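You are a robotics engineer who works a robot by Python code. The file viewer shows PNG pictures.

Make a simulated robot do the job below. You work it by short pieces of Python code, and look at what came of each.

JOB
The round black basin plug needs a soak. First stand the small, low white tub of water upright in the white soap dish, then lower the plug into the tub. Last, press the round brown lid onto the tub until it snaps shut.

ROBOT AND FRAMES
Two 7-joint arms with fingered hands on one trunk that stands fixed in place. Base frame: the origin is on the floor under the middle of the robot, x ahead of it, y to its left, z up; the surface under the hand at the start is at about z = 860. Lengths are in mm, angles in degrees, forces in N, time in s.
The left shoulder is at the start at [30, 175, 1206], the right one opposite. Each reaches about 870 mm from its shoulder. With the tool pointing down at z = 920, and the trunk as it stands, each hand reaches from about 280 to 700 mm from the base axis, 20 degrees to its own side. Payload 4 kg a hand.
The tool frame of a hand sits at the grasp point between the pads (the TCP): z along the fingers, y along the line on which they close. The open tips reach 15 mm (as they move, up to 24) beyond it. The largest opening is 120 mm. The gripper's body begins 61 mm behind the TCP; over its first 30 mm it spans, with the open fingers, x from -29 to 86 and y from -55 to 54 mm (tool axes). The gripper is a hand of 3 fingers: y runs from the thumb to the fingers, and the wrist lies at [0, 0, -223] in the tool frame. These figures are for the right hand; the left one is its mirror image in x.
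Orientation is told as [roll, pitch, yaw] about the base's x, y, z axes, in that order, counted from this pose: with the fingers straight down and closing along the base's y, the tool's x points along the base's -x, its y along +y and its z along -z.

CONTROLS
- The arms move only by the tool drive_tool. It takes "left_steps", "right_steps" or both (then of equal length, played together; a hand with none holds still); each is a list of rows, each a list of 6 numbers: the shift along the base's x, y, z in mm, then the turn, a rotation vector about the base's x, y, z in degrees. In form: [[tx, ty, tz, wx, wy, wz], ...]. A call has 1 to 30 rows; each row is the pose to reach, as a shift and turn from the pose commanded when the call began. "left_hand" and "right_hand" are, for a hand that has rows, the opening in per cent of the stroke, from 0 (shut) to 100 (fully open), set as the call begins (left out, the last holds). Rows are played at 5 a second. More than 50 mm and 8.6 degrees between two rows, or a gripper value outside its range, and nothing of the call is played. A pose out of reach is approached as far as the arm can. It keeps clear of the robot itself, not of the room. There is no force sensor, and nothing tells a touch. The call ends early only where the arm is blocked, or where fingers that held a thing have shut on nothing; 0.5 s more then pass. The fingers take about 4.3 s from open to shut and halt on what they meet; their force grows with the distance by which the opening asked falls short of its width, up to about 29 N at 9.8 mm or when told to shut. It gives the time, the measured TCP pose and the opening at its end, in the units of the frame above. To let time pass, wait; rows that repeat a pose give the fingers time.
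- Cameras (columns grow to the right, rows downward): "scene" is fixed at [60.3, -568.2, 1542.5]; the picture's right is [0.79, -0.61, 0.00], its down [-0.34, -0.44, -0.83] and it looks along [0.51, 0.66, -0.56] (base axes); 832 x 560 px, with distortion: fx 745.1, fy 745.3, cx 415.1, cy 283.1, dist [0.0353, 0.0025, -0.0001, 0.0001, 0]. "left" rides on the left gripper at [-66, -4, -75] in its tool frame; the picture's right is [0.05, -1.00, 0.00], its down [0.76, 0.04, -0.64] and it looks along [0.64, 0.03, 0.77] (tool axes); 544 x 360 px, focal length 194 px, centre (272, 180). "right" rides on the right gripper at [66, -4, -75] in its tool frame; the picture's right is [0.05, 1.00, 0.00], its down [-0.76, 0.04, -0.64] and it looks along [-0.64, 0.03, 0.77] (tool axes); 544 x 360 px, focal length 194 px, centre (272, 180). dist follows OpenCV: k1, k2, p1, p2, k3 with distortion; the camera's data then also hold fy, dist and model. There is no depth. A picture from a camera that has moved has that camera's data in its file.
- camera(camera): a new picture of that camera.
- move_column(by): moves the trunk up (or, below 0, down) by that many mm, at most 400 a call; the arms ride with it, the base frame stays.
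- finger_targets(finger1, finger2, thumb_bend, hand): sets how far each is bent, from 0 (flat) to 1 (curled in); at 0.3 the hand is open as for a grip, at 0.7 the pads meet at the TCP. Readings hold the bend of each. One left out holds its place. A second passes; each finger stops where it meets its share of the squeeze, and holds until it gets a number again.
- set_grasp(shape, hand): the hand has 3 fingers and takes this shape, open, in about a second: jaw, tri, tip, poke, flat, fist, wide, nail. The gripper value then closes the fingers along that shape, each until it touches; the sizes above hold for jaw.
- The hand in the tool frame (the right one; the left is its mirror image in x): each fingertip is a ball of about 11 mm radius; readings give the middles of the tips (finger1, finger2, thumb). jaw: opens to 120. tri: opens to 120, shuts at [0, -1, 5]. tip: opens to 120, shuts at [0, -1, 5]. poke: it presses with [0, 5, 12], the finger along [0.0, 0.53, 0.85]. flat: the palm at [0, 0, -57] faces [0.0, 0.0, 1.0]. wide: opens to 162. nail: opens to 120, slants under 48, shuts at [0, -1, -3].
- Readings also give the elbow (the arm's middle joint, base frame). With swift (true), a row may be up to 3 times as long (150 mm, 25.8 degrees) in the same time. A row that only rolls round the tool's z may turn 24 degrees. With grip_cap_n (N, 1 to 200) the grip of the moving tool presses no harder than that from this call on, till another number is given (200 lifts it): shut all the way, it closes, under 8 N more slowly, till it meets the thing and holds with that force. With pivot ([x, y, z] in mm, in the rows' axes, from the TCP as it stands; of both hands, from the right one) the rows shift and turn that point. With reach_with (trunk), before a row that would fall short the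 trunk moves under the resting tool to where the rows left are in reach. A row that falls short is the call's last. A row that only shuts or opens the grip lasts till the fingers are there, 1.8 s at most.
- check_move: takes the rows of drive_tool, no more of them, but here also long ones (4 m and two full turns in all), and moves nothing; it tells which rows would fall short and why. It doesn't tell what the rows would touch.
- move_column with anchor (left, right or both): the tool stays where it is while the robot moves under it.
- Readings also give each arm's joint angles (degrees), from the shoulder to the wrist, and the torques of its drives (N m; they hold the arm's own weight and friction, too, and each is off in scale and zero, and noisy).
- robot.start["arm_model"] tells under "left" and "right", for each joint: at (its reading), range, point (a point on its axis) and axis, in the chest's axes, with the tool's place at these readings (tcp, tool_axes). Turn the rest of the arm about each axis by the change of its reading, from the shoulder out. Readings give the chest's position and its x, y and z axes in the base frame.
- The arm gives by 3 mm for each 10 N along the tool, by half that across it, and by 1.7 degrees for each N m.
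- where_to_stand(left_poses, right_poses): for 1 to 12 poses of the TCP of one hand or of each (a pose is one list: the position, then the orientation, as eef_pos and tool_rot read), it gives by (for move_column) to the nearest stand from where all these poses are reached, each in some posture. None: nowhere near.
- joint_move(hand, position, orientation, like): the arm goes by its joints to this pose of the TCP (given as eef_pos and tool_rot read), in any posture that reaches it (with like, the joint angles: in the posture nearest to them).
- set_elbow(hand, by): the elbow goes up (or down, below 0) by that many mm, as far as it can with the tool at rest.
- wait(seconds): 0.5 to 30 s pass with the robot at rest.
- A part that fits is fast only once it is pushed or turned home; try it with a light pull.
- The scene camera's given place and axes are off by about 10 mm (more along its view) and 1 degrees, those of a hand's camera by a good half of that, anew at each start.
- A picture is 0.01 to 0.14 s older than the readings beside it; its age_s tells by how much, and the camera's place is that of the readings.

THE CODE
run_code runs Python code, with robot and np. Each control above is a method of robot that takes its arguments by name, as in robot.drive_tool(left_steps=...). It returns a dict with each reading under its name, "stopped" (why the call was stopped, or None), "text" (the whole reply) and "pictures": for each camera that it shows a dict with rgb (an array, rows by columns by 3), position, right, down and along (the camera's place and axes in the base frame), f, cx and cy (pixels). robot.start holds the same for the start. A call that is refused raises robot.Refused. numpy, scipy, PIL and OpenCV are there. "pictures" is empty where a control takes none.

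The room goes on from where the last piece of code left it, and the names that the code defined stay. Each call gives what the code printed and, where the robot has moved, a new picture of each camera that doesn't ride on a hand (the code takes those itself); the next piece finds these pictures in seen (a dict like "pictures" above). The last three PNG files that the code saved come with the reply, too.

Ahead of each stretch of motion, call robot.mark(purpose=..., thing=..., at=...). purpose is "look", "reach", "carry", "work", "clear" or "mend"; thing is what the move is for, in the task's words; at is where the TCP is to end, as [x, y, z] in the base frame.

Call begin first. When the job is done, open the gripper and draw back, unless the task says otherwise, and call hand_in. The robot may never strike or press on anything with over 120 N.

Request:
begin()

```text
The code runs in /workdir/runs/start0.
time: 0.0
left_eef_pos: [458.0, 310.0, 1146.7]
left_tool_rot: [0.0, 0.0, 0.0]
left_finger_gap: 119.7
left_shape: jaw
left_bend: [0.3, 0.3, 0.3]
left_fingertips: [[-15.0, 71.6, 4.6], [14.4, 71.7, 4.5], [-0.2, -71.1, 3.4]]
left_joint angles: [-2.1, 19.4, -14.5, 97.3, -17.1, 60.8, 86.6]
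left_joint torques: [-5.1, -11.17, 2.54, -5.03, -0.04, 0.02, 0.0]
left_elbow: [172.0, 281.1, 1489.0]
right_eef_pos: [525.4, -150.4, 1215.8]
right_tool_rot: [-0.1, 0.0, 0.0]
right_finger_gap: 120.1
right_shape: jaw
right_bend: [0.3, 0.3, 0.3]
right_fingertips: [[15.3, 69.8, 4.8], [-15.0, 70.7, 5.3], [0.2, -72.0, 3.4]]
right_joint angles: [-13.5, 30.9, -2.8, 76.3, -18.7, 77.5, -74.2]
right_joint torques: [-2.79, -10.1, 3.29, -6.17, 0.03, 0.21, 0.03]
right_elbow: [227.4, -224.2, 1470.6]
trunk travel left (down, up): [-268.0, 272.0]
chest position: [0.6, -1.0, 1206.6]
chest axes: [[1.0, 0.0, -0.0004], [0.0, 1.0, 0.0], [0.0004, 0.0, 1.0]]
at 0 s; pictures: scene
```

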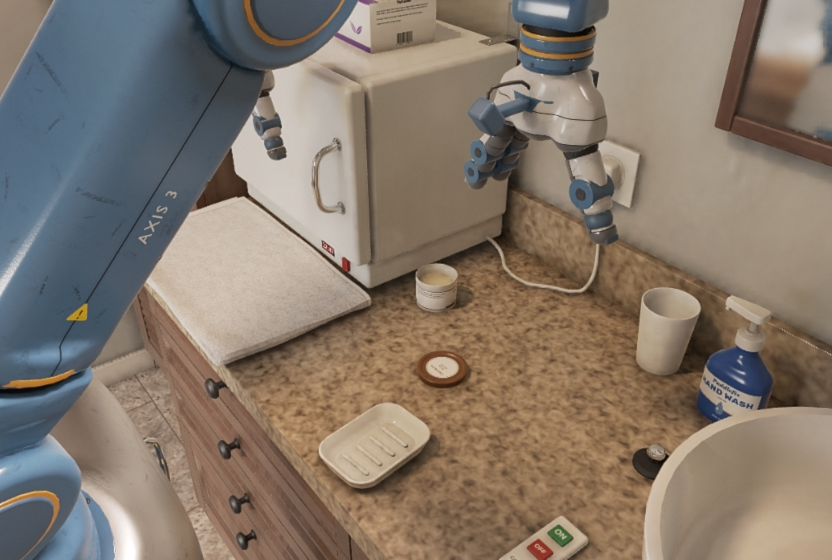

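```python
from PIL import Image
import json
print({k:v for k,v in robot.start.items() if k not in ('pictures','text')})
P={}
for c in ['scene','left','right']:
    r=robot.camera(camera=c)
    p=r['pictures'][c]; P[c]=p
    print(c,{k:v for k,v in p.items() if k!='rgb'})
    im=Image.fromarray(p['rgb']); im.resize((im.width*2,im.height*2),Image.LANCZOS).save(f'{c}0.png')
```

```text
{'stopped': None, 'time': 0.0, 'left_eef_pos': [458.0, 310.0, 1146.7], 'left_tool_rot': [0.0, 0.0, 0.0], 'left_finger_gap': 119.7, 'left_shape': 'jaw', 'left_bend': [0.3, 0.3, 0.3], 'left_fingertips': [[-15.0, 71.6, 4.6], [14.4, 71.7, 4.5], [-0.2, -71.1, 3.4]], 'left_joint angles': [-2.1, 19.4, -14.5, 97.3, -17.1, 60.8, 86.6], 'left_joint torques': [-5.1, -11.17, 2.54, -5.03, -0.04, 0.02, 0.0], 'left_elbow': [172.0, 281.1, 1489.0], 'right_eef_pos': [525.4, -150.4, 1215.8], 'right_tool_rot': [-0.1, 0.0, 0.0], 'right_finger_gap': 120.1, 'right_shape': 'jaw', 'right_bend': [0.3, 0.3, 0.3], 'right_fingertips': [[15.3, 69.8, 4.8], [-15.0, 70.7, 5.3], [0.2, -72.0, 3.4]], 'right_joint angles': [-13.5, 30.9, -2.8, 76.3, -18.7, 77.5, -74.2], 'right_joint torques': [-2.79, -10.1, 3.29, -6.17, 0.03, 0.21, 0.03], 'right_elbow': [227.4, -224.2, 1470.6], 'trunk travel left (down, up)': [-268.0, 272.0], 'chest position': [0.6, -1.0, 1206.6], 'chest axes': [[1.0, 0.0, -0.0004], [0.0, 1.0, 0.0], [0.0004, 0.0, 1.0]], 'arm_model': {'left': {'at': [-2.09, 19.44, -14.47, 97.32, -17.09, 60.84, 86.57], 'range': [[-129.0, 129.0], [-84.0, 118.0], [-147.0, 147.0], [2.0, 147.0], [-164.0, 164.0], [-115.0, 115.0], [-172.0, 172.0]], 'point': [[29.6, 120.1, -150.1], [29.5, 175.0, 0.2], [62.7, 206.1, 89.1], [173.3, 282.1, 282.9], [275.1, 298.8, 265.1], [457.2, 309.7, 163.4], [457.2, 309.7, 93.4]], 'axis': [[-0.0004, 0.3429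, 0.9394], [0.0367, 0.9388, -0.3426], [-0.3322, -0.3119, -0.8902], [-0.2, 0.9456, -0.2567], [-0.872, -0.0522, 0.4868], [-0.0598, 0.9982, 0.0], [-0.0005, 0.0, 1.0]], 'slides': [False, False, False, False, False, False, False], 'tcp': [457.3, 309.7, -59.2], 'tool_axes': [[-1.0, 0.0, -0.0005], [0.0, 1.0, 0.0], [0.0005, 0.0, -1.0]]}, 'right': {'at': [-13.48, 30.88, -2.85, 76.29, -18.67, 77.5, -74.19], 'range': [[-129.0, 129.0], [-84.0, 118.0], [-147.0, 147.0], [2.0, 147.0], [-164.0, 164.0], [-115.0, 115.0], [-172.0, 172.0]], 'point': [[29.6, -120.2, -150.1], [29.5, -175.0, 0.2], [79.3, -193.2, 84.8], [225.9, -224.1, 266.8], [328.5, -207.1, 278.8], [524.8, -151.5, 233.7], [524.8, -151.5, 163.7]], 'axis': [[0.0004, 0.3429, -0.9394], [-0.2333, 0.9135, 0.3334], [0.4987, -0.1819, 0.8475], [-0.1916, 0.9304, 0.3125], [0.9395, 0.266, -0.2161], [-0.2724, 0.9622, -0.0001], [0.0004, 0.0, -1.0]], 'slides': [False, False, False, False, False, False, False], 'tcp': [524.9, -151.5, 11.1], 'tool_axes': [[-1.0, 0.0, -0.0004], [0.0, 1.0, 0.0], [0.0004, 0.0, -1.0]]}}}
scene {'position': array([  60.3, -568.2, 1542.5]), 'right': array([ 0.7887, -0.6147,  0.    ]), 'down': array([-0.3423, -0.4392, -0.8306]), 'along': array([ 0.5106,  0.6551, -0.5569]), 'f': 745.1, 'cx': 415.1, 'cy': 283.1, 'fy': 745.3, 'dist': array([ 0.0353,  0.0025, -0.0001,  0.0001,  0.    ]), 'model': 'radial', 'age_s': 0.106}
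left {'position': array([ 525.7,  305.7, 1220.6]), 'right': array([-5.340e-02, -9.985e-01,  1.000e-04]), 'down': array([-0.7646,  0.0409,  0.6432]), 'along': array([-0.6423,  0.0343, -0.7657]), 'f': 194.2, 'cx': 272.0, 'cy': 180.0, 'age_s': 0.038}
right {'position': array([ 461.2, -154.8, 1292.6]), 'right': array([-0.0556,  0.9984,  0.    ]), 'down': array([0.7642, 0.0425, 0.6436]), 'along': array([ 0.6426,  0.0358, -0.7654]), 'f': 194.2, 'cx': 272.0, 'cy': 180.0, 'age_s': 0.033}
at 0 s; pictures: scene0.png, left0.png, right0.png
```

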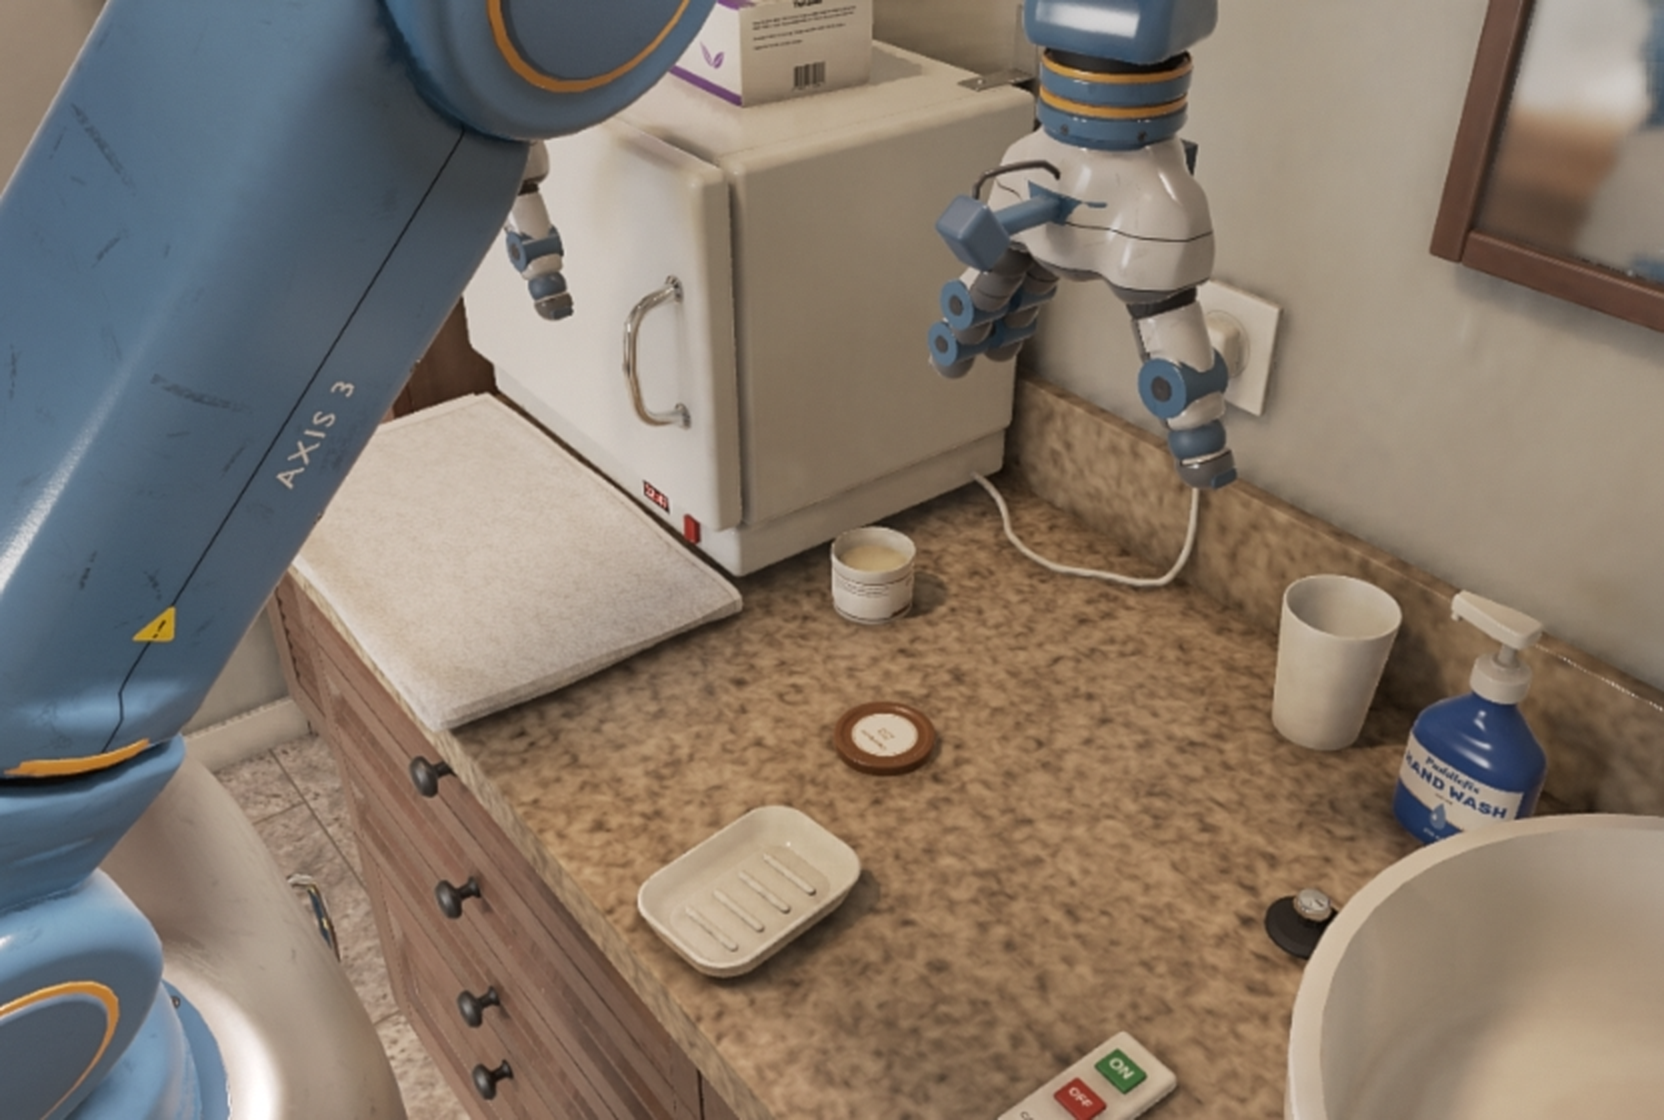

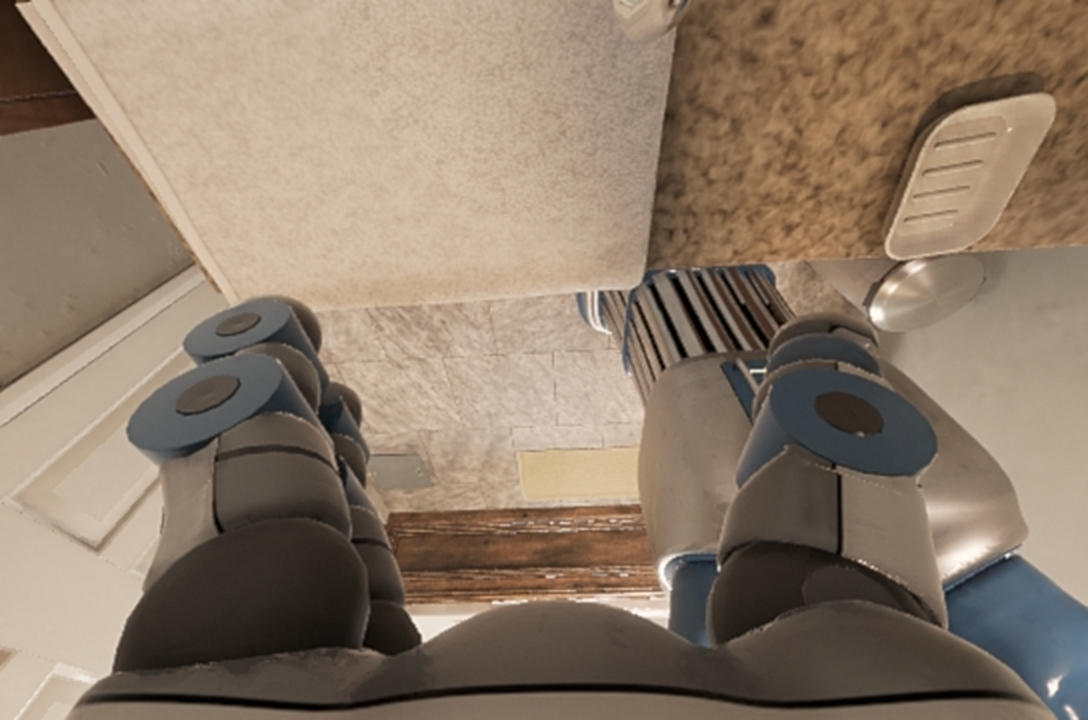

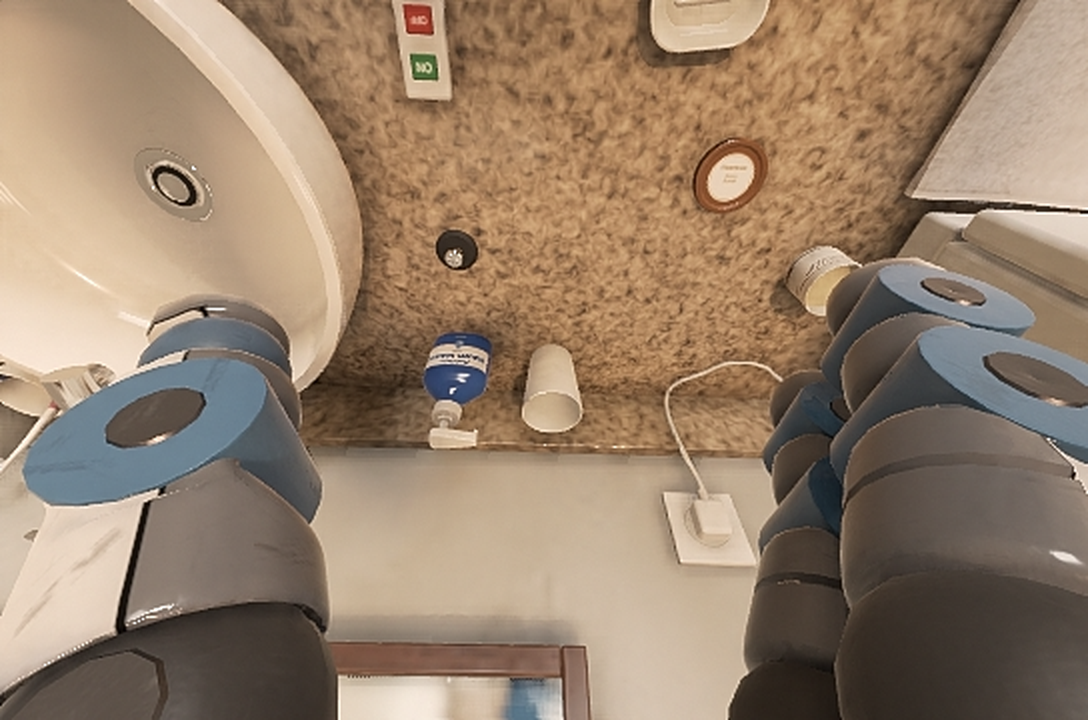

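```python
import cv2
from PIL import ImageDraw
from scipy.spatial.transform import Rotation as Rot
def ray(p,u,v):
    fx=p['f']; fy=p.get('fy',fx)
    if 'dist' in p:
        K=np.array([[fx,0,p['cx']],[0,fy,p['cy']],[0,0,1.]])
        x,y=cv2.undistortPoints(np.array([[[u,v]]],float),K,np.array(p['dist'],float))[0,0]
    else:
        x=(u-p['cx'])/fx; y=(v-p['cy'])/fy
    d=np.array(p['along'])+x*np.array(p['right'])+y*np.array(p['down'])
    return np.array(p['position'],float), d/np.linalg.norm(d)
def onz(p,u,v,z):
    o,d=ray(p,u,v); return o+d*(z-o[2])/d[2]
def proj(p,X):
    X=np.atleast_2d(np.array(X,float))-np.array(p['position'])
    x=X@np.array(p['right']); y=X@np.array(p['down']); z=X@np.array(p['along'])
    x=x/z;y=y/z
    if 'dist' in p:
        k1,k2,p1,p2,k3=p['dist']; r2=x*x+y*y; s=1+k1*r2+k2*r2*r2
        x,y=x*s+2*p1*x*y+p2*(r2+2*x*x), y*s+p1*(r2+2*y*y)+2*p2*x*y
    return np.stack([p['f']*x+p['cx'],p.get('fy',p['f'])*y+p['cy']],1)
def tri(obs):
    A=np.zeros((3,3));b=np.zeros(3);rs=[]
    for p,u,v in obs:
        o,d=ray(p,u,v);M=np.eye(3)-np.outer(d,d);A+=M;b+=M@o;rs.append((o,M))
    X=np.linalg.solve(A,b)
    return X,[round(float(np.linalg.norm(M@(X-o))),1) for o,M in rs]
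def crop(p,u0,v0,u1,v1,s=8,grid=10,pts=None):
    im=Image.fromarray(p['rgb']).crop((u0,v0,u1,v1)).resize(((u1-u0)*s,(v1-v0)*s),Image.BICUBIC)
    d=ImageDraw.Draw(im)
    if grid:
        for u in range((u0//grid+1)*grid,u1,grid):
            x=(u-u0+.5)*s; d.line([(x,0),(x,8)],fill=(0,255,255)); d.text((x+2,8),str(u),fill=(0,255,255))
            for v in range((v0//grid+1)*grid,v1,grid):
                y=(v-v0+.5)*s; d.ellipse([x-1,y-1,x+1,y+1],fill=(0,255,255))
        for v in range((v0//grid+1)*grid,v1,grid):
            y=(v-v0+.5)*s; d.line([(0,y),(8,y)],fill=(0,255,255)); d.text((10,y-4),str(v),fill=(0,255,255))
    if pts is not None:
        for u,v in pts:
            x=(u-u0+.5)*s;y=(v-v0+.5)*s; d.ellipse([x-1.2,y-1.2,x+1.2,y+1.2],fill=(255,0,0))
    return im
def montage(ims,name):
    W=sum(i.width for i in ims);H=max(i.height for i in ims)
    m=Image.new('RGB',(W,H));x=0
    for i in ims: m.paste(i,(x,0));x+=i.width
    m.save(name)
S=P['scene'];R0=P['right'];L0=P['left']
montage([crop(S,400,250,475,325,10),crop(R0,380,105,450,175,10)],'a.png')
montage([crop(S,405,335,480,400,10),crop(R0,335,55,400,120,10)],'b.png')
montage([crop(S,620,430,685,490,11),crop(R0,205,100,255,150,14)],'c.png')
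```

```text
at 0 s; pictures: a.png, b.png, c.png
```

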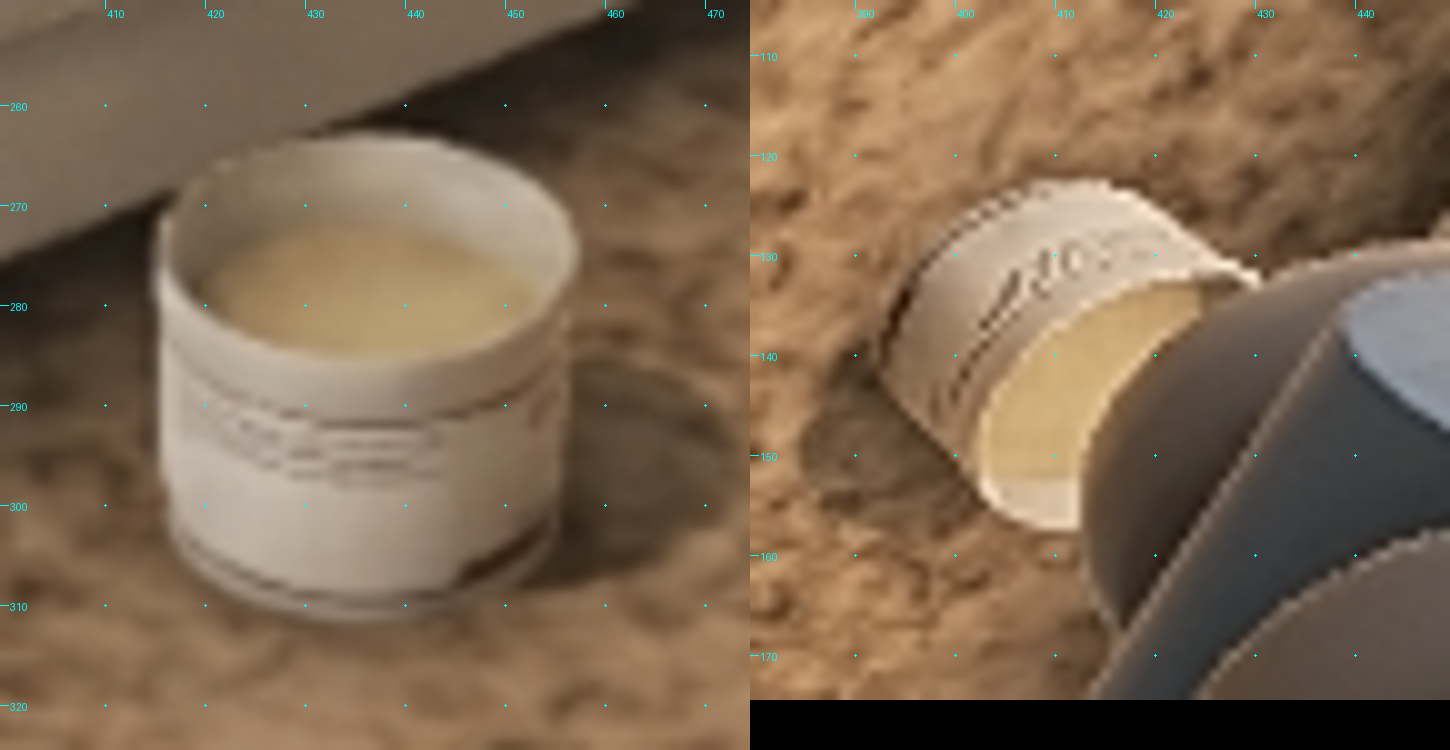

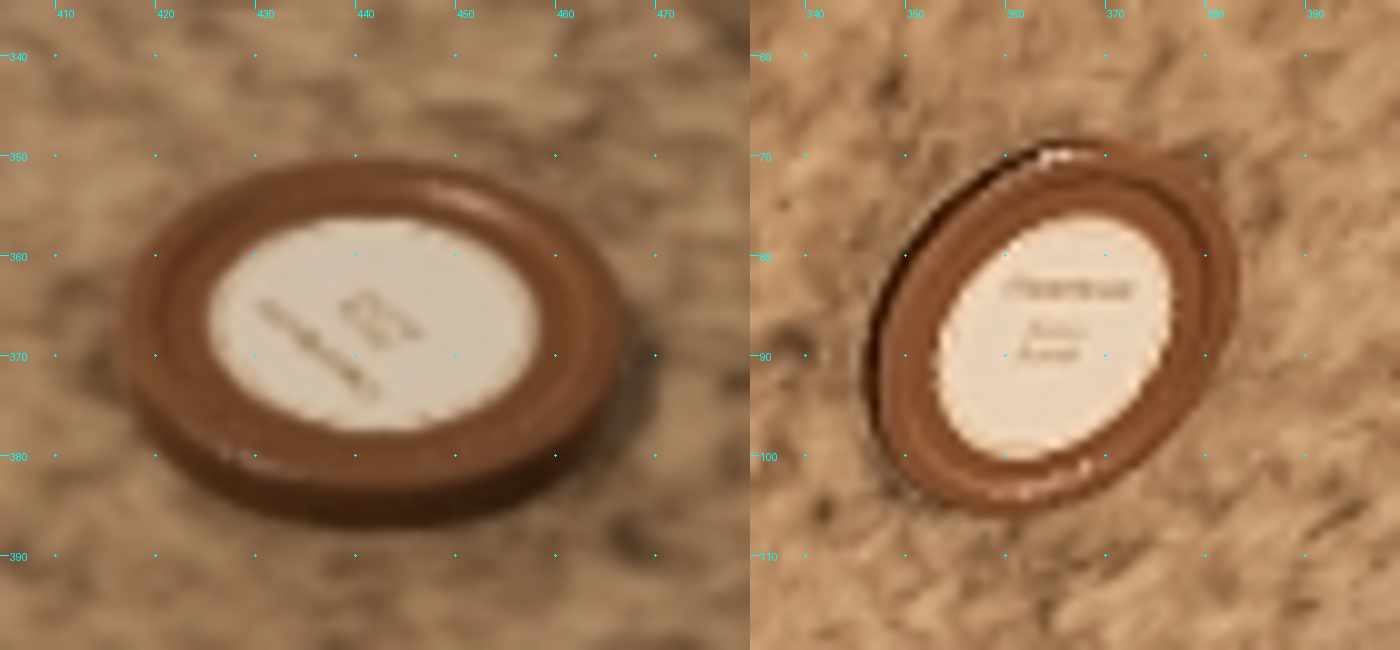

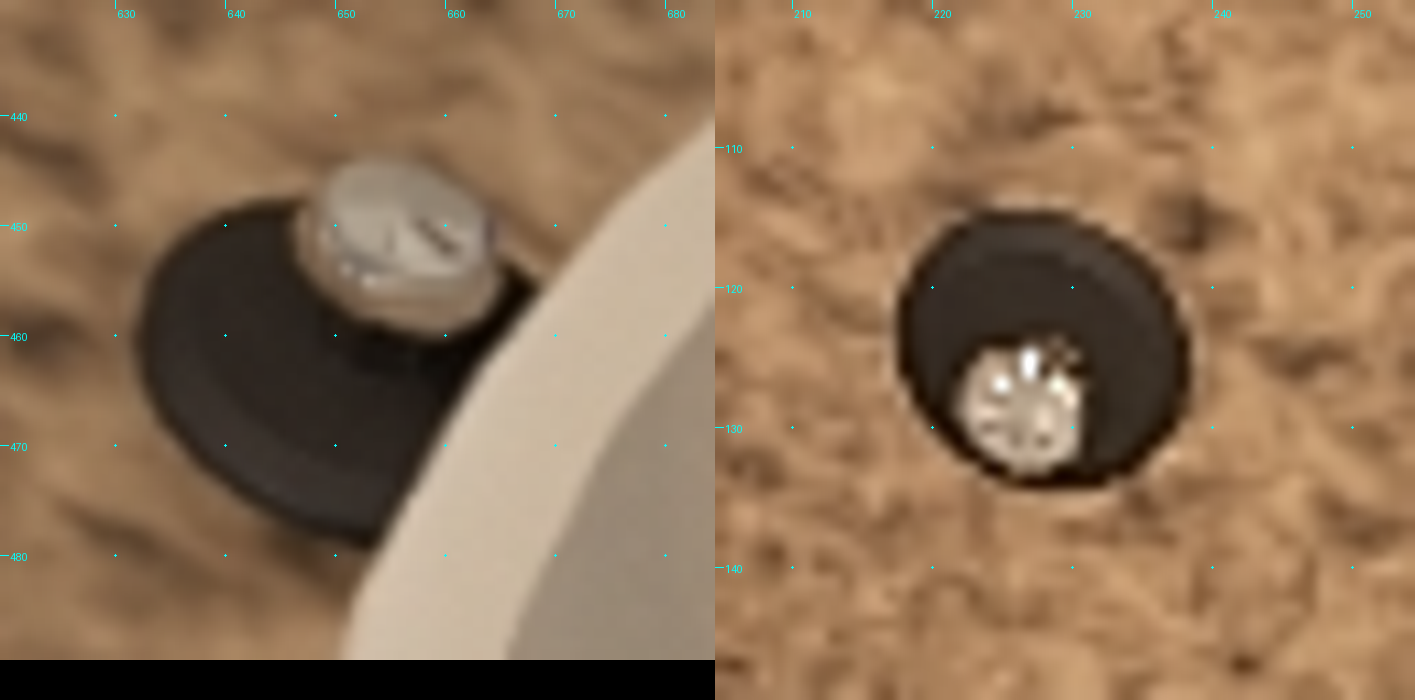

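```python
np.set_printoptions(precision=1,suppress=True)
print('lid',tri([(S,441.8,366.8),(R0,365,88.2)]))
print('knob',tri([(S,656.3,449.5),(R0,226.2,129)]))
print('tubrim',tri([(S,436.3,274.3),(R0,416.5,144.5)]))
print('ON',tri([(S,560,534.5),(R0,212,33)]))
print('OFF',tri([(S,540,549.5),(R0,208.7,9.7)]))
print('cup top',tri([(S,670,303),(R0,276,205.5)]))
montage([crop(S,305,390,445,500,7),crop(R0,315,0,400,45,7)],'a.png')
montage([crop(L0,430,30,544,140,8)],'b.png')
montage([crop(S,490,505,600,560,7),crop(R0,185,0,240,60,10)],'c.png')
```

```text
lid (array([561.7,  26.7, 887.1]), [6.8, 6.8])
knob (array([ 663.4, -249. ,  887. ]), [4.8, 4.8])
tubrim (array([643.3, 138.7, 947.9]), [6.7, 6.7])
ON (array([ 491.1, -257.9,  880.4]), [4.1, 4.1])
OFF (array([ 461. , -258.4,  881.2]), [3.7, 3.7])
cup top (array([ 842.7, -124.4,  948.6]), [4.7, 4.7])
at 0 s; pictures: a.png, b.png, c.png
```

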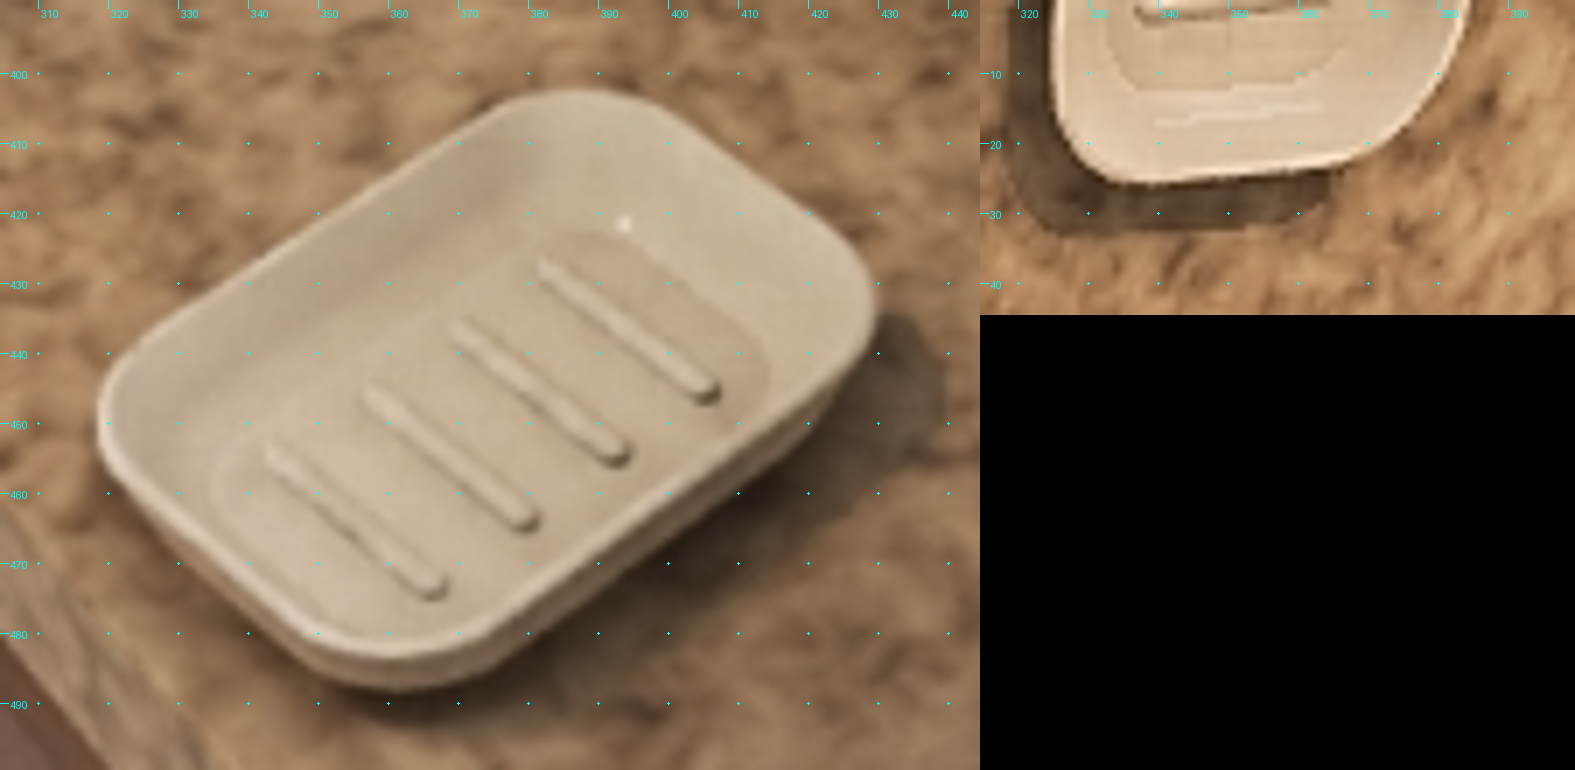

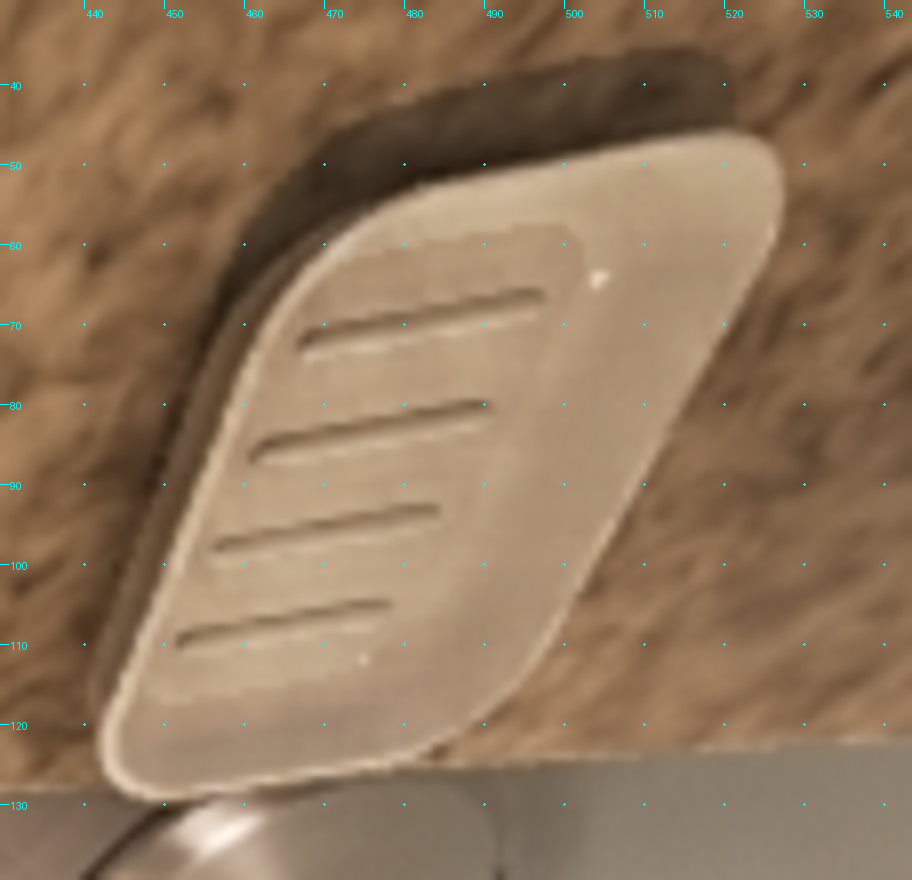

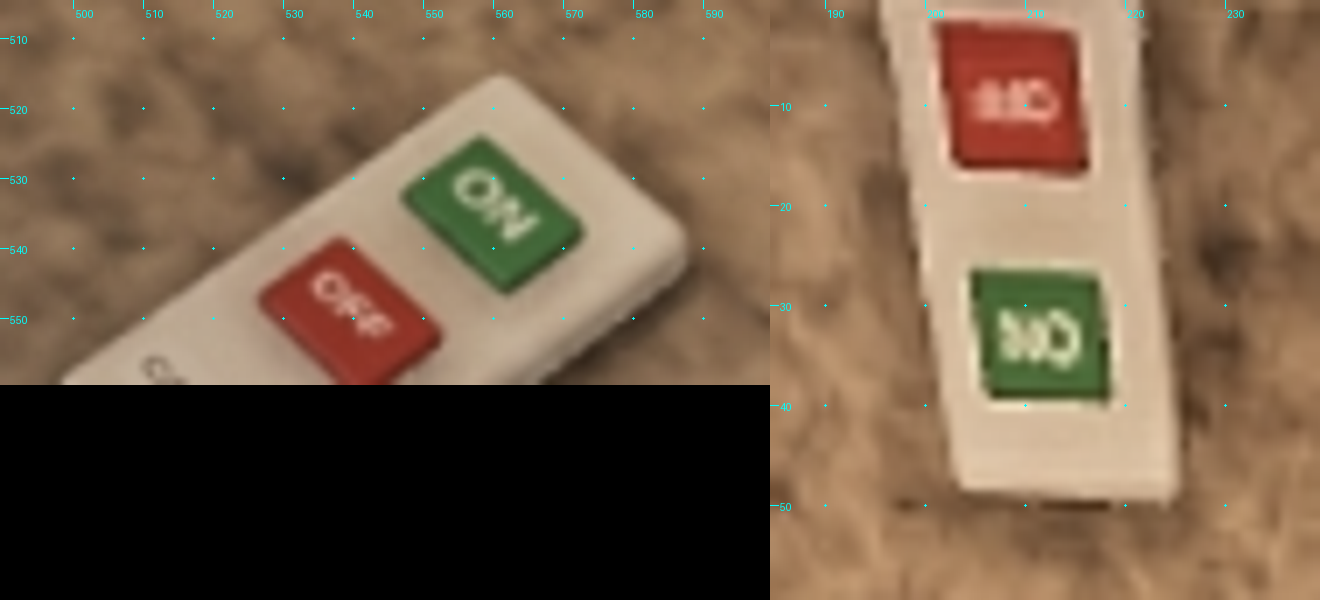

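```python
print('lid',onz(S,441.8,366.8,868),onz(R0,365,88.2,868))
print('plug',onz(S,652,462,866),onz(R0,228,124.5,866))
print('tubrim',onz(S,436.3,274.3,912),onz(R0,416.5,144.5,912))
print('tubbase',onz(S,435.8,300,860),onz(R0,406,135,860))
print('ON',onz(S,560,534.5,877),onz(R0,211.4,33,877))
for a,b in [((382,427),(467,73)),((405.5,445),(497,67)),((343,455),(451.5,110)),((366,473),(478,105.5))]:
    print(onz(S,*a,866),onz(L0,*b,866),tri([(S,*a),(L0,*b)]))
print('dia tub',np.linalg.norm(onz(S,415.3,274.3,912)-onz(S,457.4,274.3,912)))
print('dia lid',np.linalg.norm(onz(S,416.3,367,868)-onz(S,467.3,367,868)))
print('dia plug',np.linalg.norm(onz(R0,217.5,124,866)-onz(R0,238.5,125,866)))
print('dia knob',np.linalg.norm(onz(R0,221.7,129,887)-onz(R0,230.7,129,887)))
print('cab corner',onz(S,370,288,860),onz(S,501,235,860),onz(R0,465,107,860))
print('towel corner',onz(S,371,306,860),onz(S,221,366,860))
print('cup',onz(S,658,361,860),onz(R0,276,182,860))
print('soap',onz(R0,230,178,860))
print('basin', [onz(R0,u,v,960) for u,v in [(168,140),(160,100),(130,50),(105,10),(165,165)]])
print('basin', [onz(S,u,v,960) for u,v in [(645,520),(660,470),(700,430),(770,408)]])
def tool2base(pos,rot,X):
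    R=Rot.from_euler('xyz',rot,degrees=True).as_matrix()@np.diag([-1,1,-1.])
    return np.array(pos)+np.atleast_2d(X)@R.T
st=robot.start
pr=proj(S,tool2base(st['right_eef_pos'],st['right_tool_rot'],st['right_fingertips']))
pl=proj(S,tool2base(st['left_eef_pos'],st['left_tool_rot'],st['left_fingertips']))
print(pr,pl)
montage([crop(S,450,130,630,260,6,pts=pr),crop(S,240,100,300,175,8,pts=pl)],'a.png')
```

```text
lid [579.5  37.5 868. ] [562.3  41.2 868. ]
plug [ 667.9 -249.4  866. ] [ 657.5 -245.8  866. ]
tubrim [679.3 172.6 912. ] [660.1 177.5 912. ]
tubbase [682.4 176.3 860. ] [663.3 183.3 860. ]
ON [ 497.  -258.5  877. ] [ 488.2 -257.   877. ]
[446.7  -4.3 866. ] [438.7  -8.  866. ] (array([442. ,  -6.4, 869.5]), [2.8, 2.8])
[451.5 -47.1 866. ] [445.  -50.9 866. ] (array([447.5, -49. , 869.2]), [2.1, 2.1])
[381.9 -13.5 866. ] [377.8 -15.5 866. ] (array([379.8, -14.5, 867.9]), [1.4, 1.4])
[387.7 -53.9 866. ] [383.6 -58.8 866. ] (array([385.5, -56. , 869.1]), [0.8, 0.8])
dia tub 65.1042308744744
dia lid 70.9416533548421
dia plug 48.296468695254816
dia knob 20.115288681877225
cab corner [619.3 268.5 860. ] [905.8 262.5 860. ] [590.1 279.8 860. ]
towel corner [591.6 226.3 860. ] [341.8 237.4 860. ]
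cup [ 835.8 -133.4  860. ] [ 831.4 -122.4  860. ]
soap [ 823.6 -256.   860. ]
basin [array([ 651.9, -342.8,  960. ]), array([ 577.3, -334.7,  960. ]), array([ 508.9, -355.7,  960. ]), array([ 466.6, -370.1,  960. ]), array([ 711.8, -366. ,  960. ])]
basin [array([ 518.4, -334.9,  960. ]), array([ 581. , -305.3,  960. ]), array([ 661.9, -296.5,  960. ]), array([ 752.7, -323.4,  960. ])]
[[471.  188.9]
 [493.  180.6]
 [592.8 240.5]] [[232.1 123.1]
 [212.7 127.9]
 [272.4 158.5]]
at 0 s; pictures: a.png
```

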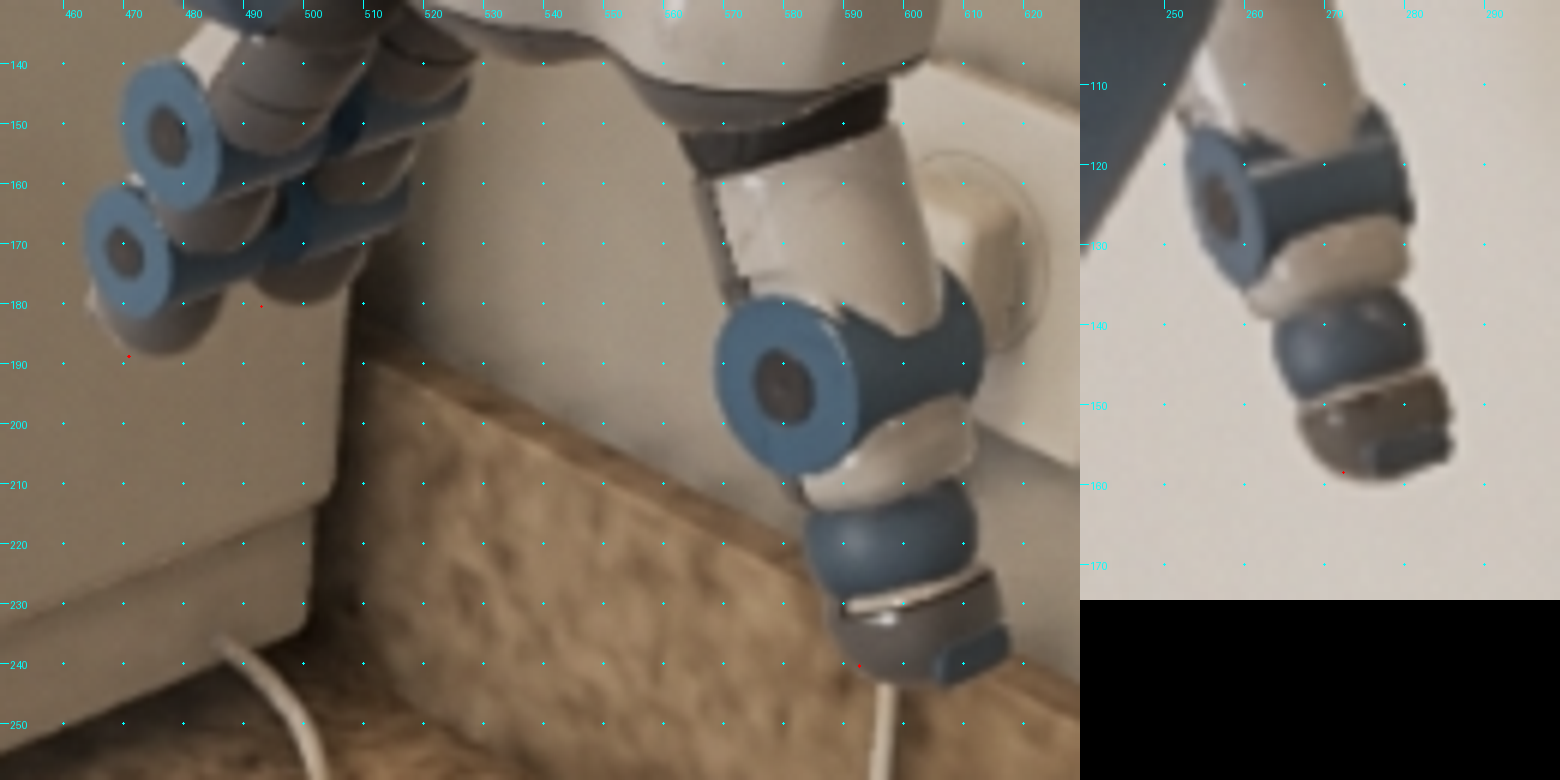

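```python
def rect(p,x0,x1,y0,y1,z=860,s=1.0):
    xs=np.arange(x1,x0,-1/s); ys=np.arange(y1,y0,-1/s)
    X,Y=np.meshgrid(xs,ys,indexing='ij')
    W=np.stack([X.ravel(),Y.ravel(),np.full(X.size,z)],1)
    uv=proj(p,W).reshape(X.shape+(2,)).astype(np.float32)
    dep=((W-p['position'])@p['along']).reshape(X.shape)
    uv[dep<5]=-100
    im=cv2.remap(p['rgb'],uv[...,0],uv[...,1],cv2.INTER_CUBIC,borderValue=0)
    return im,X,Y
for n,p in zip('abc',[S,R0,L0]):
    Image.fromarray(rect(p,300,950,-450,450,s=1.3)[0]).save(n+'.png')
```

```text
at 0 s; pictures: a.png, b.png, c.png
```

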